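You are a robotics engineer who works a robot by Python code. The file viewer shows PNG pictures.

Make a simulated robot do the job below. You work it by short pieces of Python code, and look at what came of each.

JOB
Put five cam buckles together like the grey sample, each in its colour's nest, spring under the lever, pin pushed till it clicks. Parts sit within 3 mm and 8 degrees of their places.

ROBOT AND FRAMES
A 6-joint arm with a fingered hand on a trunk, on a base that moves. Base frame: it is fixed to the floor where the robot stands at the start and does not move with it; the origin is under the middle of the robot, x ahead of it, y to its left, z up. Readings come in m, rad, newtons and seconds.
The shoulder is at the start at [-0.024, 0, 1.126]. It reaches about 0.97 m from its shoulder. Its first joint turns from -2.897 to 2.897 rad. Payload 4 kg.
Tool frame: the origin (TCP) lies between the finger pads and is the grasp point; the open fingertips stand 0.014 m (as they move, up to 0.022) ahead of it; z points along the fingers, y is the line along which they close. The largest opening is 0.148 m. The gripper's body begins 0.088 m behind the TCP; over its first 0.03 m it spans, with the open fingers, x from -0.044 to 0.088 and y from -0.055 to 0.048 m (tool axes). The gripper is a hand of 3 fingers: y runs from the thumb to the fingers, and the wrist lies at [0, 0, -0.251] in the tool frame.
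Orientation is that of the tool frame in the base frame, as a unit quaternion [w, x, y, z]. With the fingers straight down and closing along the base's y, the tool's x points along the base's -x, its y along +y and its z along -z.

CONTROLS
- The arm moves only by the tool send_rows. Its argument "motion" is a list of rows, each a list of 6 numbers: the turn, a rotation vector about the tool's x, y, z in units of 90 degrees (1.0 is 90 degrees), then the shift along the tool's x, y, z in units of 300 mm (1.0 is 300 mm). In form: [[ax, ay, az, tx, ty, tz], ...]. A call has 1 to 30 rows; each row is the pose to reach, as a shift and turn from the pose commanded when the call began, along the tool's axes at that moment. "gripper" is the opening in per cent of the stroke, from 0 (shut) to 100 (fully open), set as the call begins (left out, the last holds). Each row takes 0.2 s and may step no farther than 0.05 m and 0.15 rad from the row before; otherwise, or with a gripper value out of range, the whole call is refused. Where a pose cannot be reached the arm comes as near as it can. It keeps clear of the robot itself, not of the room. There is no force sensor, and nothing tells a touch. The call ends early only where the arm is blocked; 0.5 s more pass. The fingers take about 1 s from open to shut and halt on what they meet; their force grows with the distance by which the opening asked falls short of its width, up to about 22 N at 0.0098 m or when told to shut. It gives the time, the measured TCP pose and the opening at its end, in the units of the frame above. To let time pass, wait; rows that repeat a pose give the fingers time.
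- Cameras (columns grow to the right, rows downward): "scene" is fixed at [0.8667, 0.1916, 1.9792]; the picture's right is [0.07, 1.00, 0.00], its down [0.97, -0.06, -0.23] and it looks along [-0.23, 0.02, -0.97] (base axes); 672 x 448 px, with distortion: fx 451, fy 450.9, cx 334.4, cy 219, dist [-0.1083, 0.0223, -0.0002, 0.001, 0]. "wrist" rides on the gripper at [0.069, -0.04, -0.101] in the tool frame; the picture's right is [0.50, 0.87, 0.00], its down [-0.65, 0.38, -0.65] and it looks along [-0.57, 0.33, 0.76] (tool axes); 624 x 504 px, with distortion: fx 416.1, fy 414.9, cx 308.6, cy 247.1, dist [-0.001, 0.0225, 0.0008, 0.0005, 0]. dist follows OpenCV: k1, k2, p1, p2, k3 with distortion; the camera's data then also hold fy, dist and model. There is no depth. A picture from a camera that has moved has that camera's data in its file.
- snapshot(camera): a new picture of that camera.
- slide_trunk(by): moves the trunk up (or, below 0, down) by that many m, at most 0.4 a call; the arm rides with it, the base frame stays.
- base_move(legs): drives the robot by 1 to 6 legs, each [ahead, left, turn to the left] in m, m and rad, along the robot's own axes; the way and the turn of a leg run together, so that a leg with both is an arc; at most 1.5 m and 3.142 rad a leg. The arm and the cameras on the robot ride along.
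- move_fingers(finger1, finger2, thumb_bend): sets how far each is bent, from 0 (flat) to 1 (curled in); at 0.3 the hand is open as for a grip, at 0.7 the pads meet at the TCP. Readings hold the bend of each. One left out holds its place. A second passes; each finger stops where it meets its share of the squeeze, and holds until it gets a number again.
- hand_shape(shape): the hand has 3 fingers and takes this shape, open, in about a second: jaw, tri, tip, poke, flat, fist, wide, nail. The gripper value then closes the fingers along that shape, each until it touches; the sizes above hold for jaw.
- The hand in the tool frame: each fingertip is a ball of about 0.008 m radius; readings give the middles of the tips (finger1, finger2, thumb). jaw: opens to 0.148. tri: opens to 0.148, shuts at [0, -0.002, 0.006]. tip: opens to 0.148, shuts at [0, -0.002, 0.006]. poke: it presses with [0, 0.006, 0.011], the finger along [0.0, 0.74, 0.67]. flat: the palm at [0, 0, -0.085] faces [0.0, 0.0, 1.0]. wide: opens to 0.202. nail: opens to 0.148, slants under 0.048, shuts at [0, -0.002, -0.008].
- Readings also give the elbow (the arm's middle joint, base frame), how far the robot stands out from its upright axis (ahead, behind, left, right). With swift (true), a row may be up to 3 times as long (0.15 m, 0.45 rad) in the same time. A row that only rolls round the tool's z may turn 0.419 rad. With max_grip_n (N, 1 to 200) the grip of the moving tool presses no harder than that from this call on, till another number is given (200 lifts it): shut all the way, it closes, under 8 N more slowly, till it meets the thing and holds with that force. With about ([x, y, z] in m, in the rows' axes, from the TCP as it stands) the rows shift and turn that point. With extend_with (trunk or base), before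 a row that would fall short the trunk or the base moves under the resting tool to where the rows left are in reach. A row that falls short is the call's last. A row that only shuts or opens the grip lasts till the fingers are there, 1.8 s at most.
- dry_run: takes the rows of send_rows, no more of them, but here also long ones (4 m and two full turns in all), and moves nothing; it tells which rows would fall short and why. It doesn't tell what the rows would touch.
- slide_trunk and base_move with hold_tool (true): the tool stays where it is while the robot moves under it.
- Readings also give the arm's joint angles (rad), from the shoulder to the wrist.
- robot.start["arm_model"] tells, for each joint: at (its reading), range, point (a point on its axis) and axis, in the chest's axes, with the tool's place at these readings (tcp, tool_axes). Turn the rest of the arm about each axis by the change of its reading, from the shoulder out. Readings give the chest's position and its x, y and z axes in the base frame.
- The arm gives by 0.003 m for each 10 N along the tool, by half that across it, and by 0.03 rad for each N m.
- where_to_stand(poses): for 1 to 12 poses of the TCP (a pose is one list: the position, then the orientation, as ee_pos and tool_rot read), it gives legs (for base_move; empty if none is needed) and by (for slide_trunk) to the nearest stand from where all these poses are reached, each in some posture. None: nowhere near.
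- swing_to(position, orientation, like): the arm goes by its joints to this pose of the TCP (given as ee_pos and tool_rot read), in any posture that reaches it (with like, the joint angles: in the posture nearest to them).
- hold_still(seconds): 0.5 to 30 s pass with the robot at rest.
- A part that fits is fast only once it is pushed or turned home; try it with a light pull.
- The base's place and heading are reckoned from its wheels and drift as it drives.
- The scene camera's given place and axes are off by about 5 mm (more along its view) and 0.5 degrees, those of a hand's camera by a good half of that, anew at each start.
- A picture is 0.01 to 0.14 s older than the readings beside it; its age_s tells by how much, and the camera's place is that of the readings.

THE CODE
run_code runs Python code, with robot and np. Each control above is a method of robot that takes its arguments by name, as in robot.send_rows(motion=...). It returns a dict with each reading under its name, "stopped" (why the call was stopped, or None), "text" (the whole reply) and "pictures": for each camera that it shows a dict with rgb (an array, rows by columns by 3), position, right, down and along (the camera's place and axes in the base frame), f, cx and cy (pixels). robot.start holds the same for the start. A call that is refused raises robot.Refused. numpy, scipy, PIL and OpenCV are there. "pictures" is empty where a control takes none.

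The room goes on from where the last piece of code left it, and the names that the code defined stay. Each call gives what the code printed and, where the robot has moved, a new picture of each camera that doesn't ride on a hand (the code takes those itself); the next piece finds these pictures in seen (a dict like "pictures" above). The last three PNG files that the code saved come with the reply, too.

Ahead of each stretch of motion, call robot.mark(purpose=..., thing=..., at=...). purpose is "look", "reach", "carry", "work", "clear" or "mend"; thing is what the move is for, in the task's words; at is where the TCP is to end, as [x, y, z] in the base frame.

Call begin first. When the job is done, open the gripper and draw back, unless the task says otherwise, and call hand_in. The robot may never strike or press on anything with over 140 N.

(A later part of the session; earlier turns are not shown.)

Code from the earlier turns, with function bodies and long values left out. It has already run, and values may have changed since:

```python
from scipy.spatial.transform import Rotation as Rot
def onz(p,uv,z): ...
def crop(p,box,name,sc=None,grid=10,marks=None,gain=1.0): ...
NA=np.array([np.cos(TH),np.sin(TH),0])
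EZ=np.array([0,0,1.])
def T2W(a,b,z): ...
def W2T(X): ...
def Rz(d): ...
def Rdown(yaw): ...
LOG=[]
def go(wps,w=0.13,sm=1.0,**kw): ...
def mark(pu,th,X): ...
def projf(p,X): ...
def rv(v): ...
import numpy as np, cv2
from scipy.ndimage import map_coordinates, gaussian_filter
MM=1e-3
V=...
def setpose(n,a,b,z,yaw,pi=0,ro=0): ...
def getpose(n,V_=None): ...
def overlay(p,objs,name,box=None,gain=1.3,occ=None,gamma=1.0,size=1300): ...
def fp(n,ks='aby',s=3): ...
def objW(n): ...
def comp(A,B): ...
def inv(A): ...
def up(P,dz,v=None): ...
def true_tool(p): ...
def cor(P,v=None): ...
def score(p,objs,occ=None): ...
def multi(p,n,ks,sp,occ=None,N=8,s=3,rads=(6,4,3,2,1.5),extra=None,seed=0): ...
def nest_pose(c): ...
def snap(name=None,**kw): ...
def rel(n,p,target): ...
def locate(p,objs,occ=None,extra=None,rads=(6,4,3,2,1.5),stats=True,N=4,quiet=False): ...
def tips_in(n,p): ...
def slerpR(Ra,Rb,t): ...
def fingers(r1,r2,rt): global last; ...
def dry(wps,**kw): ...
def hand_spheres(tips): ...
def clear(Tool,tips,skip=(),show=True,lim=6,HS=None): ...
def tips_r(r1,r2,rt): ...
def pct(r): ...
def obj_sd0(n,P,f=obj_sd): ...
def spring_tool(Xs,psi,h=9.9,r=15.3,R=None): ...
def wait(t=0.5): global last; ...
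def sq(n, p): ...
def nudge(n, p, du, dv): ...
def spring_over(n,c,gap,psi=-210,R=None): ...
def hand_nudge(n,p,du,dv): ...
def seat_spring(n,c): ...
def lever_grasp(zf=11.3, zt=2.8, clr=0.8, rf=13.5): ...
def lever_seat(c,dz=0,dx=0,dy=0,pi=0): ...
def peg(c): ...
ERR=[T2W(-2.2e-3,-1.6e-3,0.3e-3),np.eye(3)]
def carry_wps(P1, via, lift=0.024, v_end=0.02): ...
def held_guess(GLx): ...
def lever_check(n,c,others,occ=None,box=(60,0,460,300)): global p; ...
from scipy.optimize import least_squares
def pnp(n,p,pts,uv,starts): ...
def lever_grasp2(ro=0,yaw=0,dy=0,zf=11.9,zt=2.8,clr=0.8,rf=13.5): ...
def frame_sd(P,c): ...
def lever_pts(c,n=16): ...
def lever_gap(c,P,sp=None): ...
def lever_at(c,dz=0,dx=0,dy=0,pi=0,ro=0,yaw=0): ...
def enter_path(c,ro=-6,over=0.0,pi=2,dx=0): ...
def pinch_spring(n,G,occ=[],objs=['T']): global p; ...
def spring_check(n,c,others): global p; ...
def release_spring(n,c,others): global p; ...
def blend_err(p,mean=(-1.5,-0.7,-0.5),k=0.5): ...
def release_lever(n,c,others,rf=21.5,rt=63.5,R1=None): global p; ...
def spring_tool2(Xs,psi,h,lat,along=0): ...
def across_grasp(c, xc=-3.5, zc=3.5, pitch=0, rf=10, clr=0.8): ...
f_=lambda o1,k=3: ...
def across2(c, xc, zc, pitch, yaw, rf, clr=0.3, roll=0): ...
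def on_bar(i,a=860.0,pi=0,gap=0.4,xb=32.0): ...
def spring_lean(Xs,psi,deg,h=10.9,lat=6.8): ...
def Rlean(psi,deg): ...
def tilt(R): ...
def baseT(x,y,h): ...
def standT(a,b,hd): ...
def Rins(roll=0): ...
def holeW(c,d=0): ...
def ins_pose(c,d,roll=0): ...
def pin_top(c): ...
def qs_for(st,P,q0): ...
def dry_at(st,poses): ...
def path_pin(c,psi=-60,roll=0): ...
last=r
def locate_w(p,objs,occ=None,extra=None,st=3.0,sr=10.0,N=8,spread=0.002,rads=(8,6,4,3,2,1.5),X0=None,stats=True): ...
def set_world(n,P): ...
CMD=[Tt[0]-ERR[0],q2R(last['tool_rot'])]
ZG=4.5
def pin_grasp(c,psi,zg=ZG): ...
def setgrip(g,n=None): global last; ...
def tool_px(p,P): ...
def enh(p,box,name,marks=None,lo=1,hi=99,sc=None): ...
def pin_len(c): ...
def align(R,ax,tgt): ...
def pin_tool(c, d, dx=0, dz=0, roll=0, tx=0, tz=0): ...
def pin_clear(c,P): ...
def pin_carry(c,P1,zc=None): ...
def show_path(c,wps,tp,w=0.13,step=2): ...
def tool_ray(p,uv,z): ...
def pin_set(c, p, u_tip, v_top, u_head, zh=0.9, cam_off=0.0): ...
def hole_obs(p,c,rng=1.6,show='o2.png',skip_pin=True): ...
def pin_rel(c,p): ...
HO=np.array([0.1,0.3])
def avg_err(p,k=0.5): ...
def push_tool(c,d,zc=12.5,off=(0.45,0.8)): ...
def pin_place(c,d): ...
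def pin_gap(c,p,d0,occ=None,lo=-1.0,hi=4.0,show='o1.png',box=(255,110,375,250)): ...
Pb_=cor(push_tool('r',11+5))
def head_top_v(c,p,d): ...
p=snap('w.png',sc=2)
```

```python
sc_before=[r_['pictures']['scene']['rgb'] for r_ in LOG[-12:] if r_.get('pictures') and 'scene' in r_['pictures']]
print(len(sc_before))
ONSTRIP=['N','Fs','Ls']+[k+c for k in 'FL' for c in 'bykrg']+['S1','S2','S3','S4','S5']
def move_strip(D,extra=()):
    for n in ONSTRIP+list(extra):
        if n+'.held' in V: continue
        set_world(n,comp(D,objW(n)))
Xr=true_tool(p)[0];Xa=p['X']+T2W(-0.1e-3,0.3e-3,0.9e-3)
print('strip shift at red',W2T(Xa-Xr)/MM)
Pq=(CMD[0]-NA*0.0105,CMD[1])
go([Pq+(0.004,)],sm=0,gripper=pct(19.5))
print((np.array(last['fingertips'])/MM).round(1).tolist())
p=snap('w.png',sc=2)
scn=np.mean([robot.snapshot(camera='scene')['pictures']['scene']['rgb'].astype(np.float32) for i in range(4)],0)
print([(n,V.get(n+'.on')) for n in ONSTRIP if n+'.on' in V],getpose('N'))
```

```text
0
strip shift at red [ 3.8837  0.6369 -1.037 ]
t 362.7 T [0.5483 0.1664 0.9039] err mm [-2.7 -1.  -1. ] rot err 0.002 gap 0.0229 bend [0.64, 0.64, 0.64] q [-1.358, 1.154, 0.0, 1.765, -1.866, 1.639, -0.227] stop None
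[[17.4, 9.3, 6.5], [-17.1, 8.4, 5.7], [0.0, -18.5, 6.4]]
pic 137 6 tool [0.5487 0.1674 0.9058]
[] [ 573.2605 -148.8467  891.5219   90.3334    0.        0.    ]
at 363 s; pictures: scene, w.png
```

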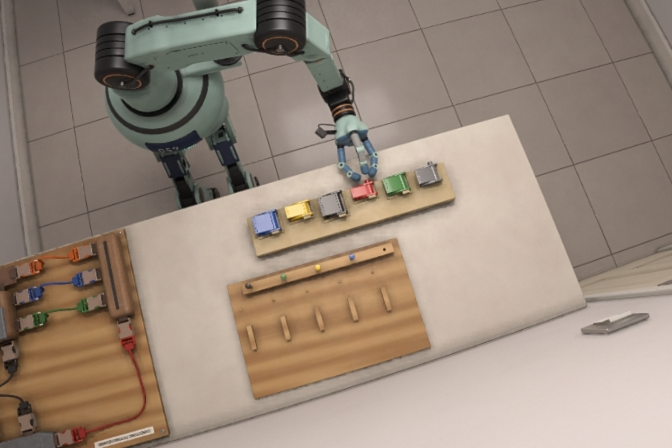

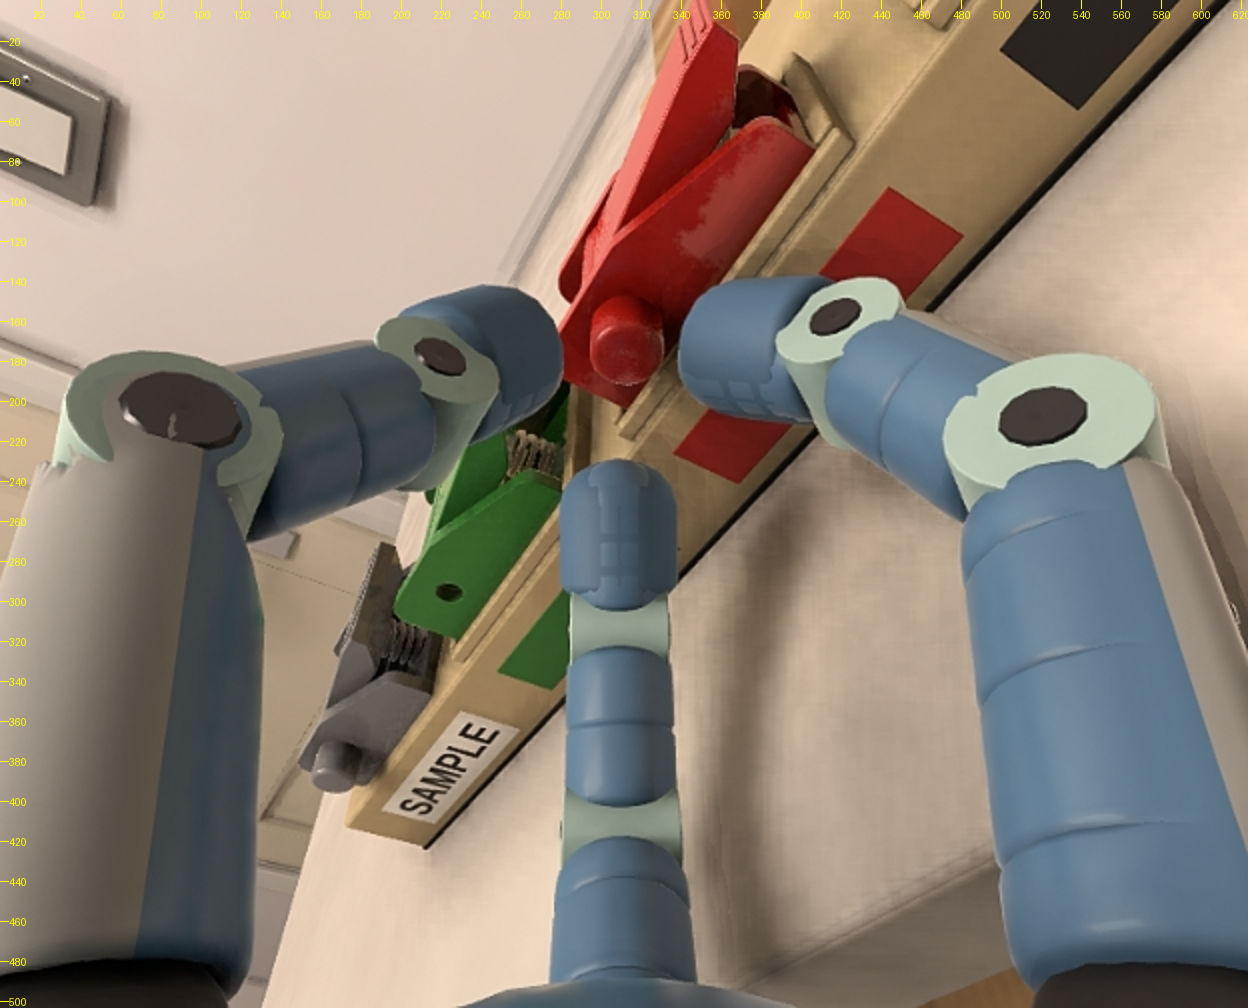

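```python
S0=robot.start['pictures']['scene']
def scene_now(n=4): return np.mean([robot.snapshot(camera='scene')['pictures']['scene']['rgb'].astype(np.float32) for i in range(n)],0)
def patch_shift(im0,im1,c,h=7):
    g0=gaussian_filter(im0.astype(float),(0.7,0.7,0));g1=gaussian_filter(im1.astype(float),(0.7,0.7,0))
    yy,xx=np.mgrid[-h:h+1,-h:h+1];xx=xx+c[0];yy=yy+c[1]
    def smp(g,d): return np.stack([map_coordinates(g[...,k],[yy+d[1],xx+d[0]],order=1) for k in range(3)],-1).reshape(-1,3)
    a=smp(g0,(0,0));a=(a-a.mean(0))/a.std()
    def r(d):
        b=smp(g1,d);b=(b-b.mean(0))/b.std();return (a-b).ravel()
    o=min((least_squares(r,np.array(d0,float),diff_step=None,x_scale=1,method='lm') for d0 in ((0.1,0.1),(0.5,1.5),(1,3))),key=lambda o:o.cost);return o.x,o.cost
def strip_shift(im1):
    out=[]
    for c in ((259,255),(453,198),(448,162)):
        d,cost=patch_shift(S0['rgb'],im1,c);x0=onz(S0,np.array(c,float),0.8915);x1=onz(S0,c+d,0.8915)
        out.append((x0,x1));print(c,d.round(2),round(cost,1),W2T(x0).round(3),(W2T(x1-x0)/MM).round(2))
    for c in ((252,397),(398,240),(510,116)): print('ref',c,patch_shift(S0['rgb'],im1,c)[0].round(2))
    return out
o=strip_shift(scn)
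crop(scn,(230,140,470,280),'o1.png')
```

```text
(259, 255) [0.31 0.97] 1.8 [ 0.676 -0.142  0.892] [2.54 0.11 0.  ]
(453, 198) [0.64 2.86] 2.3 [0.681 0.362 0.892] [ 7.49 -1.11 -0.  ]
(448, 162) [1.   1.87] 2.4 [0.587 0.384 0.892] [5.53 0.67 0.  ]
ref (252, 397) [0.22 0.07]
ref (398, 240) [0.28 0.  ]
ref (510, 116) [0.01 0.  ]
at 363 s; pictures: o1.png
```

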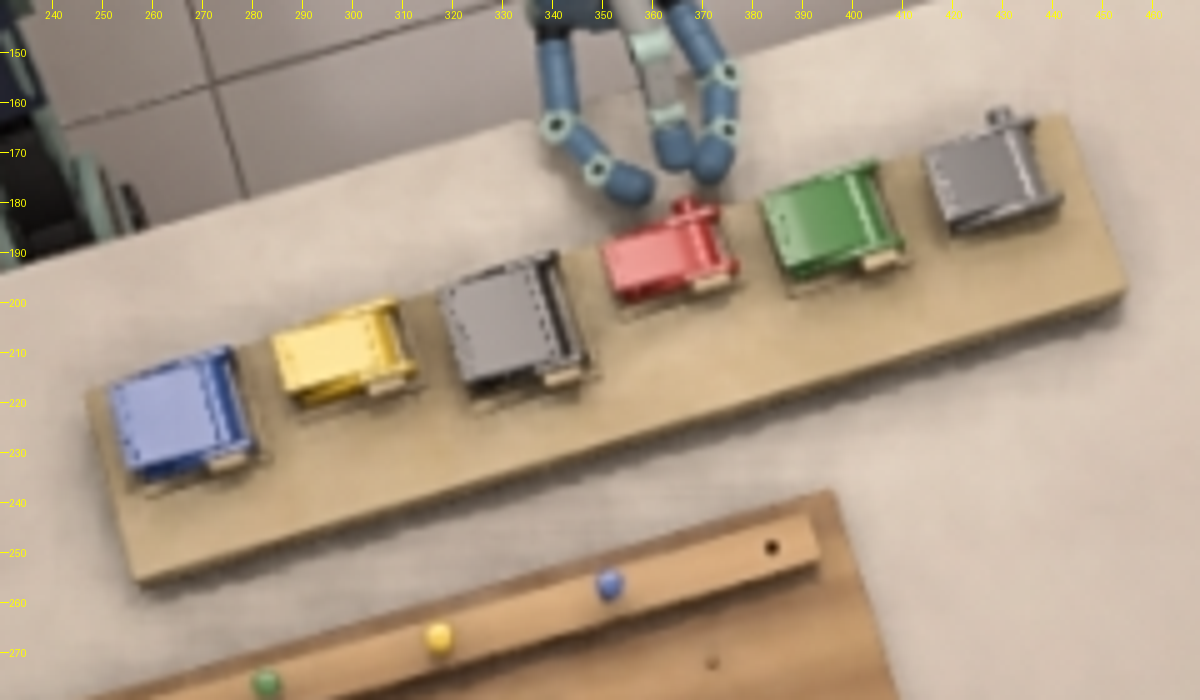

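```python
def strip_D(b,da,db,dyaw):
    c0=T2W(0.575,b,0);R=Rz(dyaw);return (c0-R@c0+T2W(da*MM,db*MM,0),R)
move_strip(strip_D(0.165,4.2,0.4,-0.4),extra=['Pr'])
OB=['N','Fg','Fs','Ls','Fr','Lr']
locate_w(p,OB,['Pr'],st=2,sr=4,N=5,spread=0.001,extra={**fp('Fr','aby',0.5)})
g_=pin_gap('r',p,0,lo=-1.5,hi=2)
rel('Fr',p,nest_pose('r'));rel('Lr',p,lever_seat('r',0))
```

```text
137:N n481 in0.64 r0.49; 137:Fg n157 in0.70 r0.35; 137:Fs n155 in0.73 r0.36; 137:Ls n107 in0.47 r0.55; 137:Fr n197 in0.74 r0.36; 137:Lr n125 in0.78 r0.36;
Fr a=596.33(0.16) b=152.52(0.08) y=90.47(0.22)
d137 0=-0.96(0.11) 1=-1.41(0.06) 2=0.01(0.07) 3=-4.66(1.41) 4=3.03(0.97) 5=-0.88(0.43)
loc scores [0.59, 0.55, 0.54, 0.5, 0.32]
true-cmd mm [-3.62 -1.18  0.88] rot(table axes) mrad [-0.9  6.  -3.1] | true-cam [-1.26 -1.14  0.01] | true-read [-0.93 -0.19  1.88]
head gap candidates [(0.66, -1.25), (0.65, -1.0), (0.59, -1.5), (0.56, -0.5), (0.56, -0.75)]
Fr vs place: xyz mm [-0.03 -0.38 -0.  ] yaw,pitch,roll [0.54 0.   0.  ]
Lr vs place: xyz mm [-0.11 -0.02  0.  ] yaw,pitch,roll [-0.55  0.    0.  ]
at 363 s; pictures: o1.png
```

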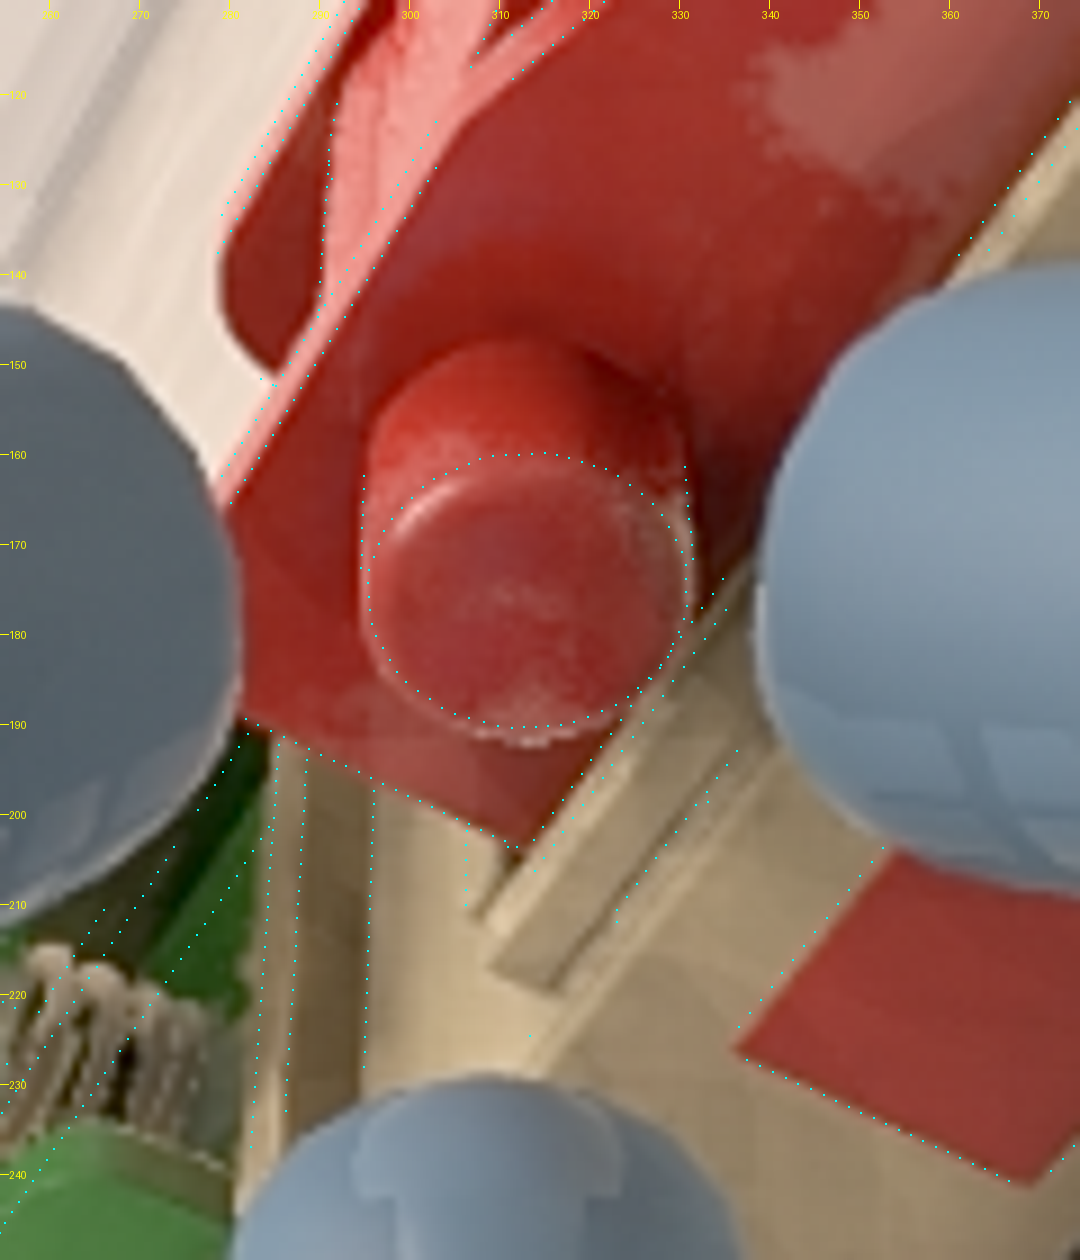

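```python
pin_place('r',0)
move_strip(strip_D(0.165,0.7,0.5,0),extra=['Pr'])
ERR[0]=T2W(-2.0e-3,-1.3e-3,0.7e-3);ERR[1]=rv(T2W(0,0.004,-0.003))
def pull_tool(c,gap=9.0,h=7.8):
    F=objW('F'+c);R=align(Rins(0),np.array([0,0,1.]),-F[1][:,1])
    return F[0]+F[1]@np.array([13+HO[0],V['w'+c]/2+gap+6,12.95+HO[1]+h])*MM-R@np.array([0.45,0.8,0])*MM,R
Pp=pull_tool('r')
clear(Pp,tips_r(19.5,19.5,19.5),lim=8);clear(Pp,tips_r(14,14,19.5),lim=8)
mark('work','red pin',Pp[0])
go([cor((Pp[0]-NA*0.008,Pp[1]),0.005),cor(Pp,0.004)],sm=0,max_grip_n=4)
p=snap('w0.png',sc=2)
locate_w(p,OB,['Pr'],st=2,sr=4,N=4,spread=0.001,X0=CMD[0]+ERR[0])
print(tips_in('Pr',p))
D=comp(inv(true_tool(p)),objW('Pr'));print('head top in tool',(D[0]/MM).round(2))
crop(p,(240,110,400,250),'o1.png',gain=1.5)
```

```text
[(-0.6, 'Fr', 'f1'), (-0.5, 'N', 'f1'), (-0.1, 'N', 'f2'), (0.5, 'Fr', 'f2'), (3.1, 'Pr', 'f2'), (3.3, 'Pr', 'f1'), (5.4, 'Lr', 'f1')]
[(-1.4, 'Pr', 'f2'), (-1.1, 'Pr', 'f1'), (-0.7, 'Fr', 'f2'), (-0.7, 'Fr', 'f1'), (1.2, 'N', 'f1'), (1.5, 'N', 'f2'), (4.2, 'Lr', 'f1'), (5.4, 'Lr', 'f2')]
t 364.0 T [0.5655 0.1669 0.9107] err mm [-2.  -0.7 -2. ] rot err 0.0072 gap 0.0232 bend [0.64, 0.64, 0.63] q [-1.326, 1.134, 0.0, 1.758, -1.888, 1.627, -0.248] stop None
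pic 138 6 tool [0.5653 0.1665 0.911 ]
138:N n480 in0.59 r0.49; 138:Fg n202 in0.63 r0.32; 138:Fs n156 in0.72 r0.35; 138:Ls n110 in0.52 r0.53; 138:Fr n212 in0.89 r0.31; 138:Lr n150 in0.77 r0.39;
d138 0=0.73(0.09) 1=-0.19(0.04) 2=1.74(0.05) 3=-3.52(1.23) 4=-2.00(0.82) 5=0.16(0.42)
loc scores [0.6, 0.58, 0.58, 0.35]
true-cmd mm [-1.51 -1.48  0.09] rot(table axes) mrad [-2.2  6.7 -1.9] | true-cam [ 0.66 -0.35  1.74] | true-read [ 0.45 -0.8   2.06]
[[-17.1   1.3  -2.4]
 [ 17.4   0.5  -1.5]
 [  0.3 -26.5  -2.3]]
head top in tool [0.26 7.98 4.14]
at 364 s; pictures: scene, w0.png, o1.png
```

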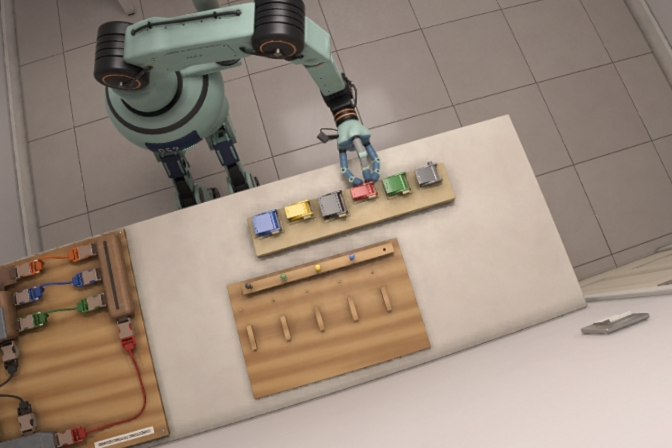

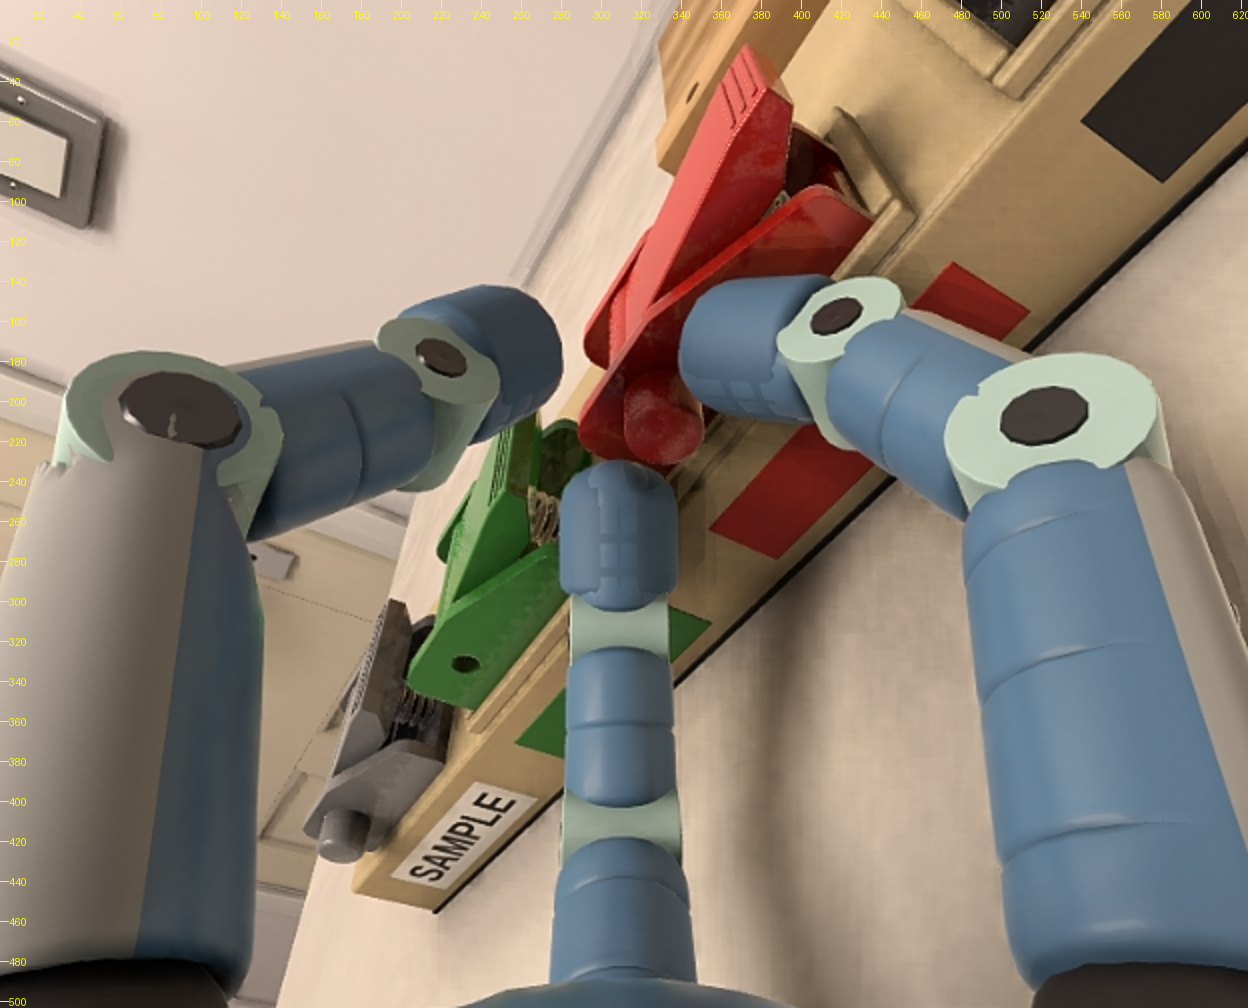

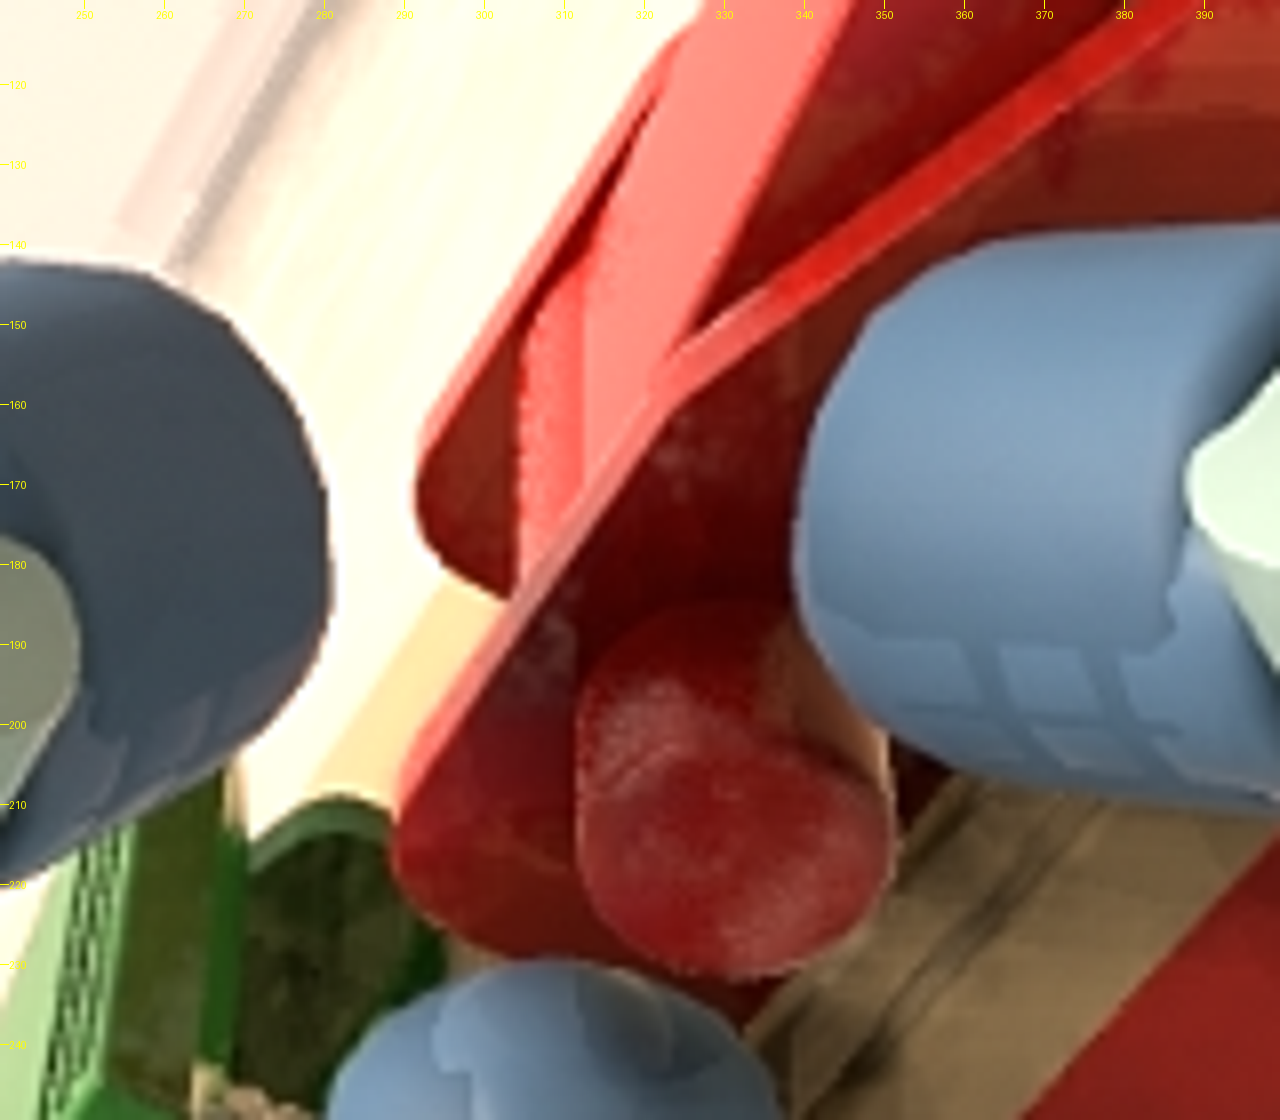

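```python
fingers(8,8,None)
go([(CMD[0].copy(),CMD[1],0.001)]+[(CMD[0]-NA*0.0028,CMD[1],0.0007)],sm=0)
print((np.array(last['fingertips'])/MM).round(1).tolist())
p=snap('w.png',sc=2)
locate_w(p,['N','Fg','Fs','Ls'],['Pr','Fr','Lr'],st=2,sr=4,N=4,spread=0.001,X0=CMD[0]+ERR[0])
multi(p,'Fr','abzyr',[.8,.3,.3,.5,1],occ=['Pr','Lr','N'],N=6,s=1.5,rads=(4,3,2,1.5))
pin_place('r',0)
overlay(p,['Fr','N','Pr'],'o1.png',box=(270,90,450,260),gamma=0.65,gain=1.1)
```

```text
t 365.2 T [0.5652 0.167  0.9108] err mm [-2.2 -0.6 -1.9] rot err 0.0072 gap 0.0145 bend [0.66, 0.66, 0.63] q [-1.326, 1.134, 0.0, 1.759, -1.888, 1.627, -0.248] stop None
[[13.4, 6.9, 7.1], [-13.3, 7.0, 6.5], [0.0, -18.5, 6.4]]
t 366.2 T [0.5633 0.1663 0.9121] err mm [-1.4 -1.3 -0.6] rot err 0.0072 gap 0.0146 bend [0.66, 0.66, 0.63] q [-1.332, 1.134, 0.0, 1.761, -1.883, 1.628, -0.246] stop None
[[13.2, 8.0, 6.9], [-13.2, 8.4, 8.0], [0.0, -18.5, 6.4]]
pic 139 6 tool [0.5631 0.1654 0.9119]
139:N n463 in0.61 r0.49; 139:Fg n195 in0.52 r0.42; 139:Fs n160 in0.79 r0.33; 139:Ls n110 in0.55 r0.50;
d139 0=-0.42(0.14) 1=0.56(0.05) 2=1.31(0.08) 3=1.71(1.50) 4=1.30(1.08) 5=-0.15(0.64)
loc scores [0.55, 0.55, 0.55, 0.34]
true-cmd mm [-1.84 -1.57  0.54] rot(table axes) mrad [-3.6  3.9 -5.3] | true-cam [-0.28  0.64  1.31] | true-read [-0.49 -0.29  1.11]
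Fr scores [np.float64(0.83), np.float64(0.83), np.float64(0.83), np.float64(0.83), np.float64(0.82), np.float64(0.56)] -> [597.18 153.24 891.43  90.89   0.    -0.09]
at 366 s; pictures: scene, w.png, o1.png
```

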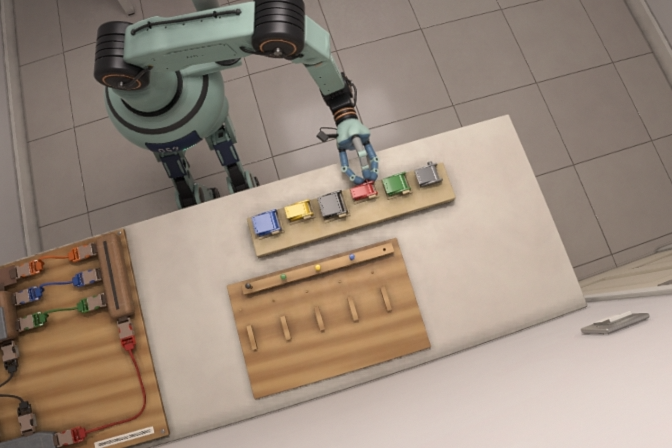

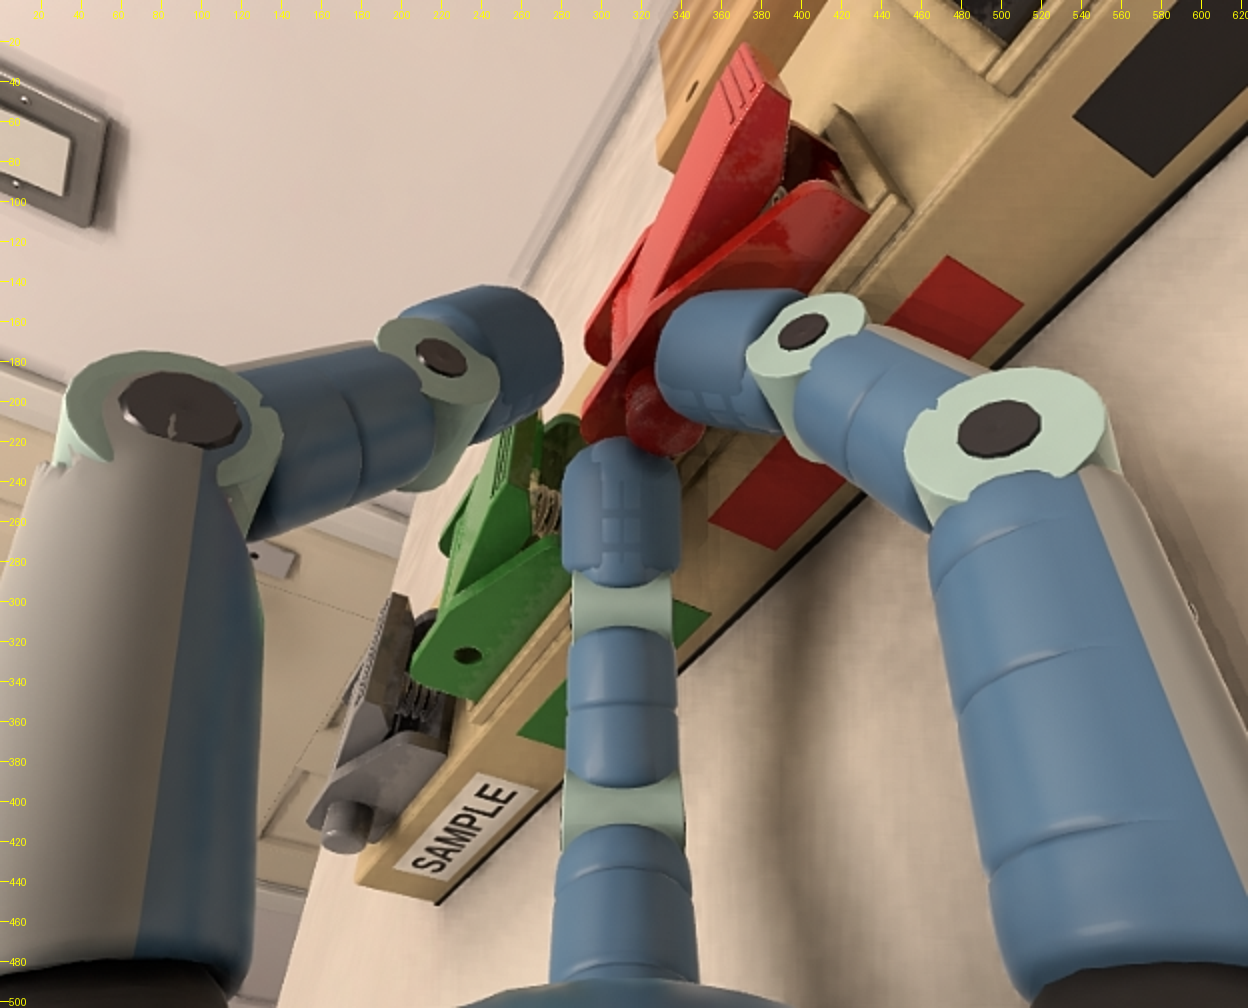

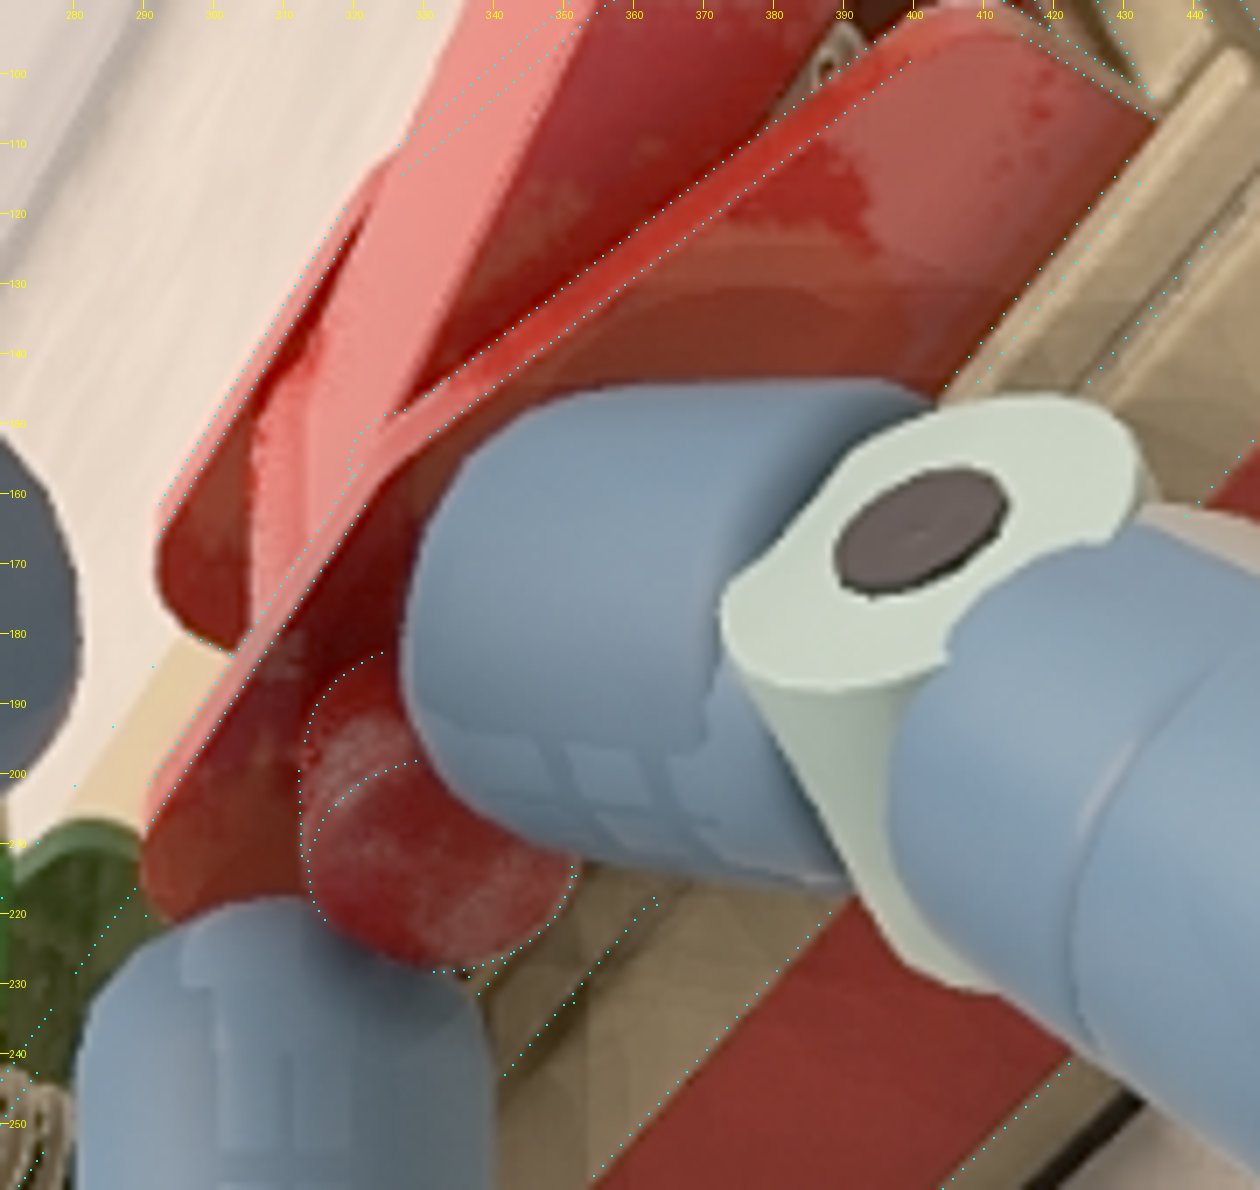

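```python
mark('clear','red pin',CMD[0]-NA*0.014+EZ*0.02)
setgrip(pct(20),30)
ERR_RACK=[T2W(-1.1e-3,-3.5e-3,-0.2e-3),np.eye(3)];ERR_INS=[T2W(-1.8e-3,-1.6e-3,0.6e-3),rv(T2W(0,0.003,-0.006))]
def use_err(E): ERR[0]=E[0].copy();ERR[1]=E[1].copy()
def to_pin_wps(c,psi):
    G=pin_grasp(c,psi);Pl=cor(up(G,0.020));X0,R0=CMD;a0,b0,z0=W2T(X0);a1,b1,z1=W2T(Pl[0]);f=lambda k:b0+(b1-b0)*k
    zc=max(0.965,z1+0.008)
    return G,[(X0-NA*0.012+EZ*0.012,R0,0.012),(T2W(a0-0.006,f(0.08),0.955),slerpR(R0,Pl[1],0.15),0.03),(T2W(0.64,f(0.55),zc+0.006),slerpR(R0,Pl[1],0.6)),(Pl[0]+EZ*0.012-NA*0.008,Pl[1]),(Pl[0],Pl[1],0.01)]
use_err(ERR_RACK)
G,wps=to_pin_wps('b',40)
show_path(None,wps,tips_r(20,20,20),step=2);dry(wps)
```

```text
t 367.2 T [0.563  0.1664 0.912 ] err mm [-1.6 -1.2 -0.7] rot err 0.0072 gap 0.0237 bend [0.63, 0.63, 0.63] q [-1.332, 1.134, 0.0, 1.761, -1.883, 1.628, -0.246] stop None
[[18.1, 10.0, 6.2], [-18.0, 10.3, 6.2], [0.0, -18.5, 6.4]]
[0.562 0.168 0.915] [-1.34  1.13  0.    1.77 -1.88  1.63 -0.25] 0.0 (1.8, 'N', 'f1') 
[0.555 0.165 0.933] [-1.36  1.05  0.    1.8  -1.82  1.57 -0.25] 0.0 (11.4, 'Pr', 'f2') 
[0.565 0.157 0.955] [-1.35  0.89  0.    1.83 -1.67  1.38 -0.31] 0.0 (20.9, 'Lr', 'f1') 
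[0.59  0.143 0.961] [-1.27  0.77  0.    1.81 -1.52  1.18 -0.41] 0.0 (17.6, 'Lr', 'f1') 
[0.616 0.129 0.966] [-1.17  0.67  0.    1.76 -1.31  1.   -0.57] 0.0 (21.5, 'Lr', 'f1') 
[0.643 0.115 0.97 ] [-1.05  0.62  0.    1.67 -1.01  0.88 -0.84] 0.0 (28.5, 'Lr', 'f1') 
[0.678 0.1   0.969] [-0.91  0.64  0.    1.52 -0.65  0.86 -1.17] 0.0 (37.2, 'N', 'f1') 
[0.715 0.085 0.966] [-0.76  0.71  0.    1.31 -0.29  0.97 -1.47] 0.0 (26.9, 'Pb', 'th') 
[0.743 0.075 0.96 ] [-0.67  0.81  0.    1.1  -0.1   1.13 -1.61] 0.0 (17.6, 'Pb', 'th') 
[0.749 0.074 0.953] [-0.65  0.84  0.    1.07 -0.09  1.14 -1.62] 0.0 (13.4, 'Pb', 'th') 
19 every row is in reach
at 367 s; pictures: scene
```

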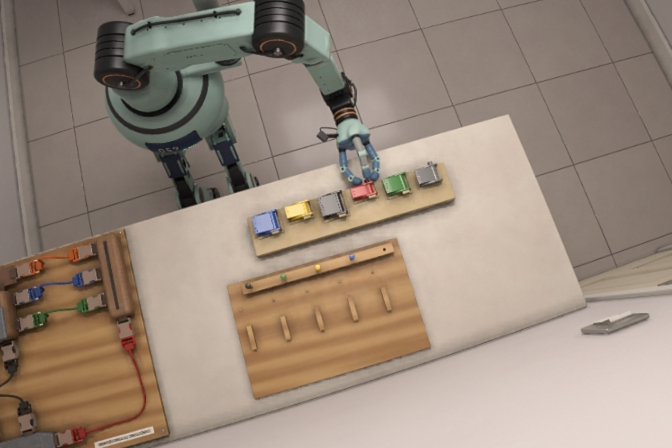

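```python
def pin_look(c,others):
    global p
    p=snap('w.png',sc=2)
    locate(p,['T','P'+c]+others,[],stats=False)
    D=comp(inv(true_tool(p)),objW('P'+c));print('head top in tool',(D[0]/MM).round(2))
    overlay(p,['T','P'+c]+others,'o1.png',box=(200,90,420,270),gamma=0.8,gain=1.1)
mark('reach','blue pin',G[0])
go(wps)
pin_look('b',[])
```

```text
t 371.4 T [0.748  0.0724 0.9503] err mm [-1.4 -1.9 -2.5] rot err 0.0007 gap 0.0238 bend [0.63, 0.63, 0.63] q [-0.653, 0.834, 0.0, 1.077, -0.089, 1.127, -1.625] stop None
pic 140 6 tool [0.7471 0.0734 0.9515]
loc scores [0.61, 0.61, 0.61, 0.41]
true-cmd mm [-2.12 -4.06  0.24] rot(table axes) mrad [-3.4  1.9 -2. ] | true-cam [ 0.08 -3.1   1.54] | true-read [-0.75 -2.13  2.78]
head top in tool [-1.22 -0.19 21.94]
at 371 s; pictures: scene, w.png, o1.png
```

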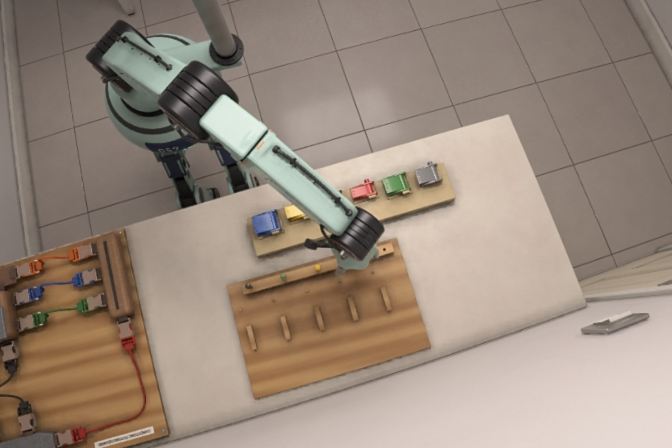

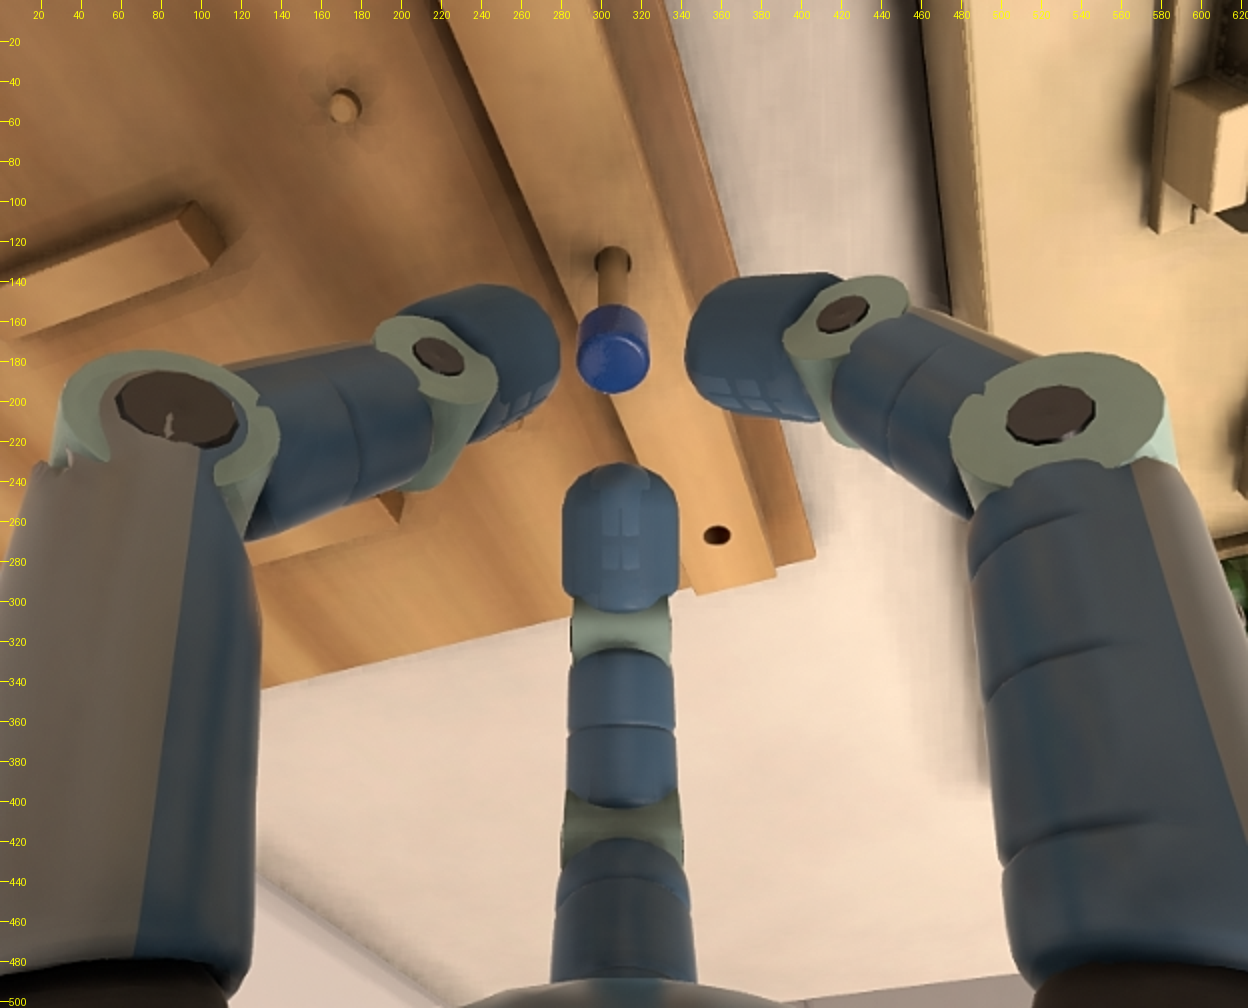

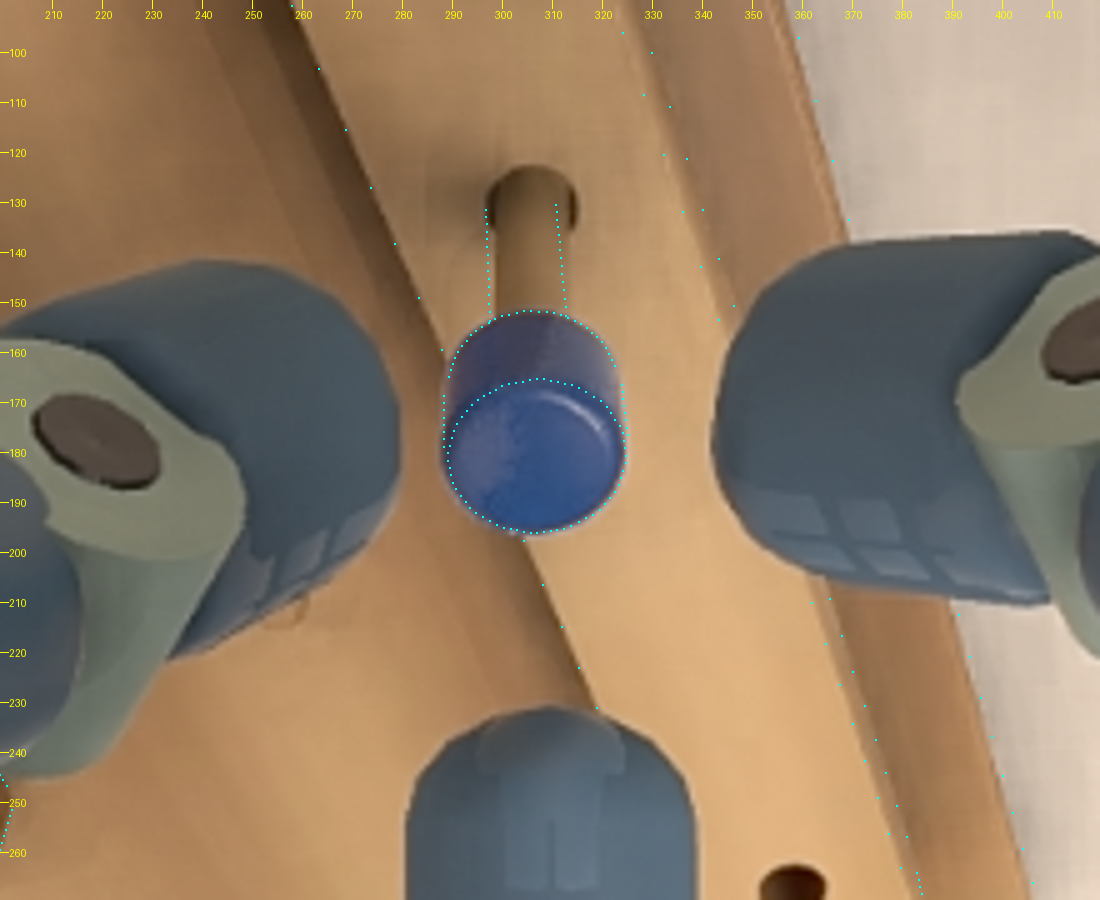

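```python
def pin_grasp(c,psi,zg=ZG):
    R=Rdown(psi);return (pin_top(c)+EZ*(6-zg)*MM-R@np.array([0.45,0.8,0])*MM,R)
for c in 'bykg': V['P'+c+'.p']=0;V['P'+c+'.r']=0
locate(p,['T','Pb'],[],stats=False)
avg_err(p,0.65)
G=pin_grasp('b',40)
go([cor(up(G,0.008),0.008),cor(G,0.004)],sm=0)
pin_look('b',[])
```

```text
loc scores [0.62, 0.62, 0.61, 0.41]
true-cmd mm [-2.39 -4.    0.28] rot(table axes) mrad [-3.8  0.8 -2.8] | true-cam [-0.19 -3.04  1.58] | true-read [-1.02 -2.07  2.81]
t 372.4 T [0.7502 0.0733 0.9297] err mm [-0.8 -1.  -2.8] rot err 0.0027 gap 0.0238 bend [0.63, 0.63, 0.63] q [-0.649, 0.866, 0.0, 1.079, -0.091, 1.094, -1.625] stop None
pic 141 6 tool [0.7502 0.0719 0.9323]
loc scores [0.6, 0.6, 0.6, 0.6]
true-cmd mm [-2.14 -3.66 -0.12] rot(table axes) mrad [-6.1  0.7 -4.7] | true-cam [-1.29 -1.25  0.08] | true-read [-1.34 -2.63  2.7 ]
head top in tool [0.4  0.55 1.27]
at 372 s; pictures: scene, w.png, o1.png
```

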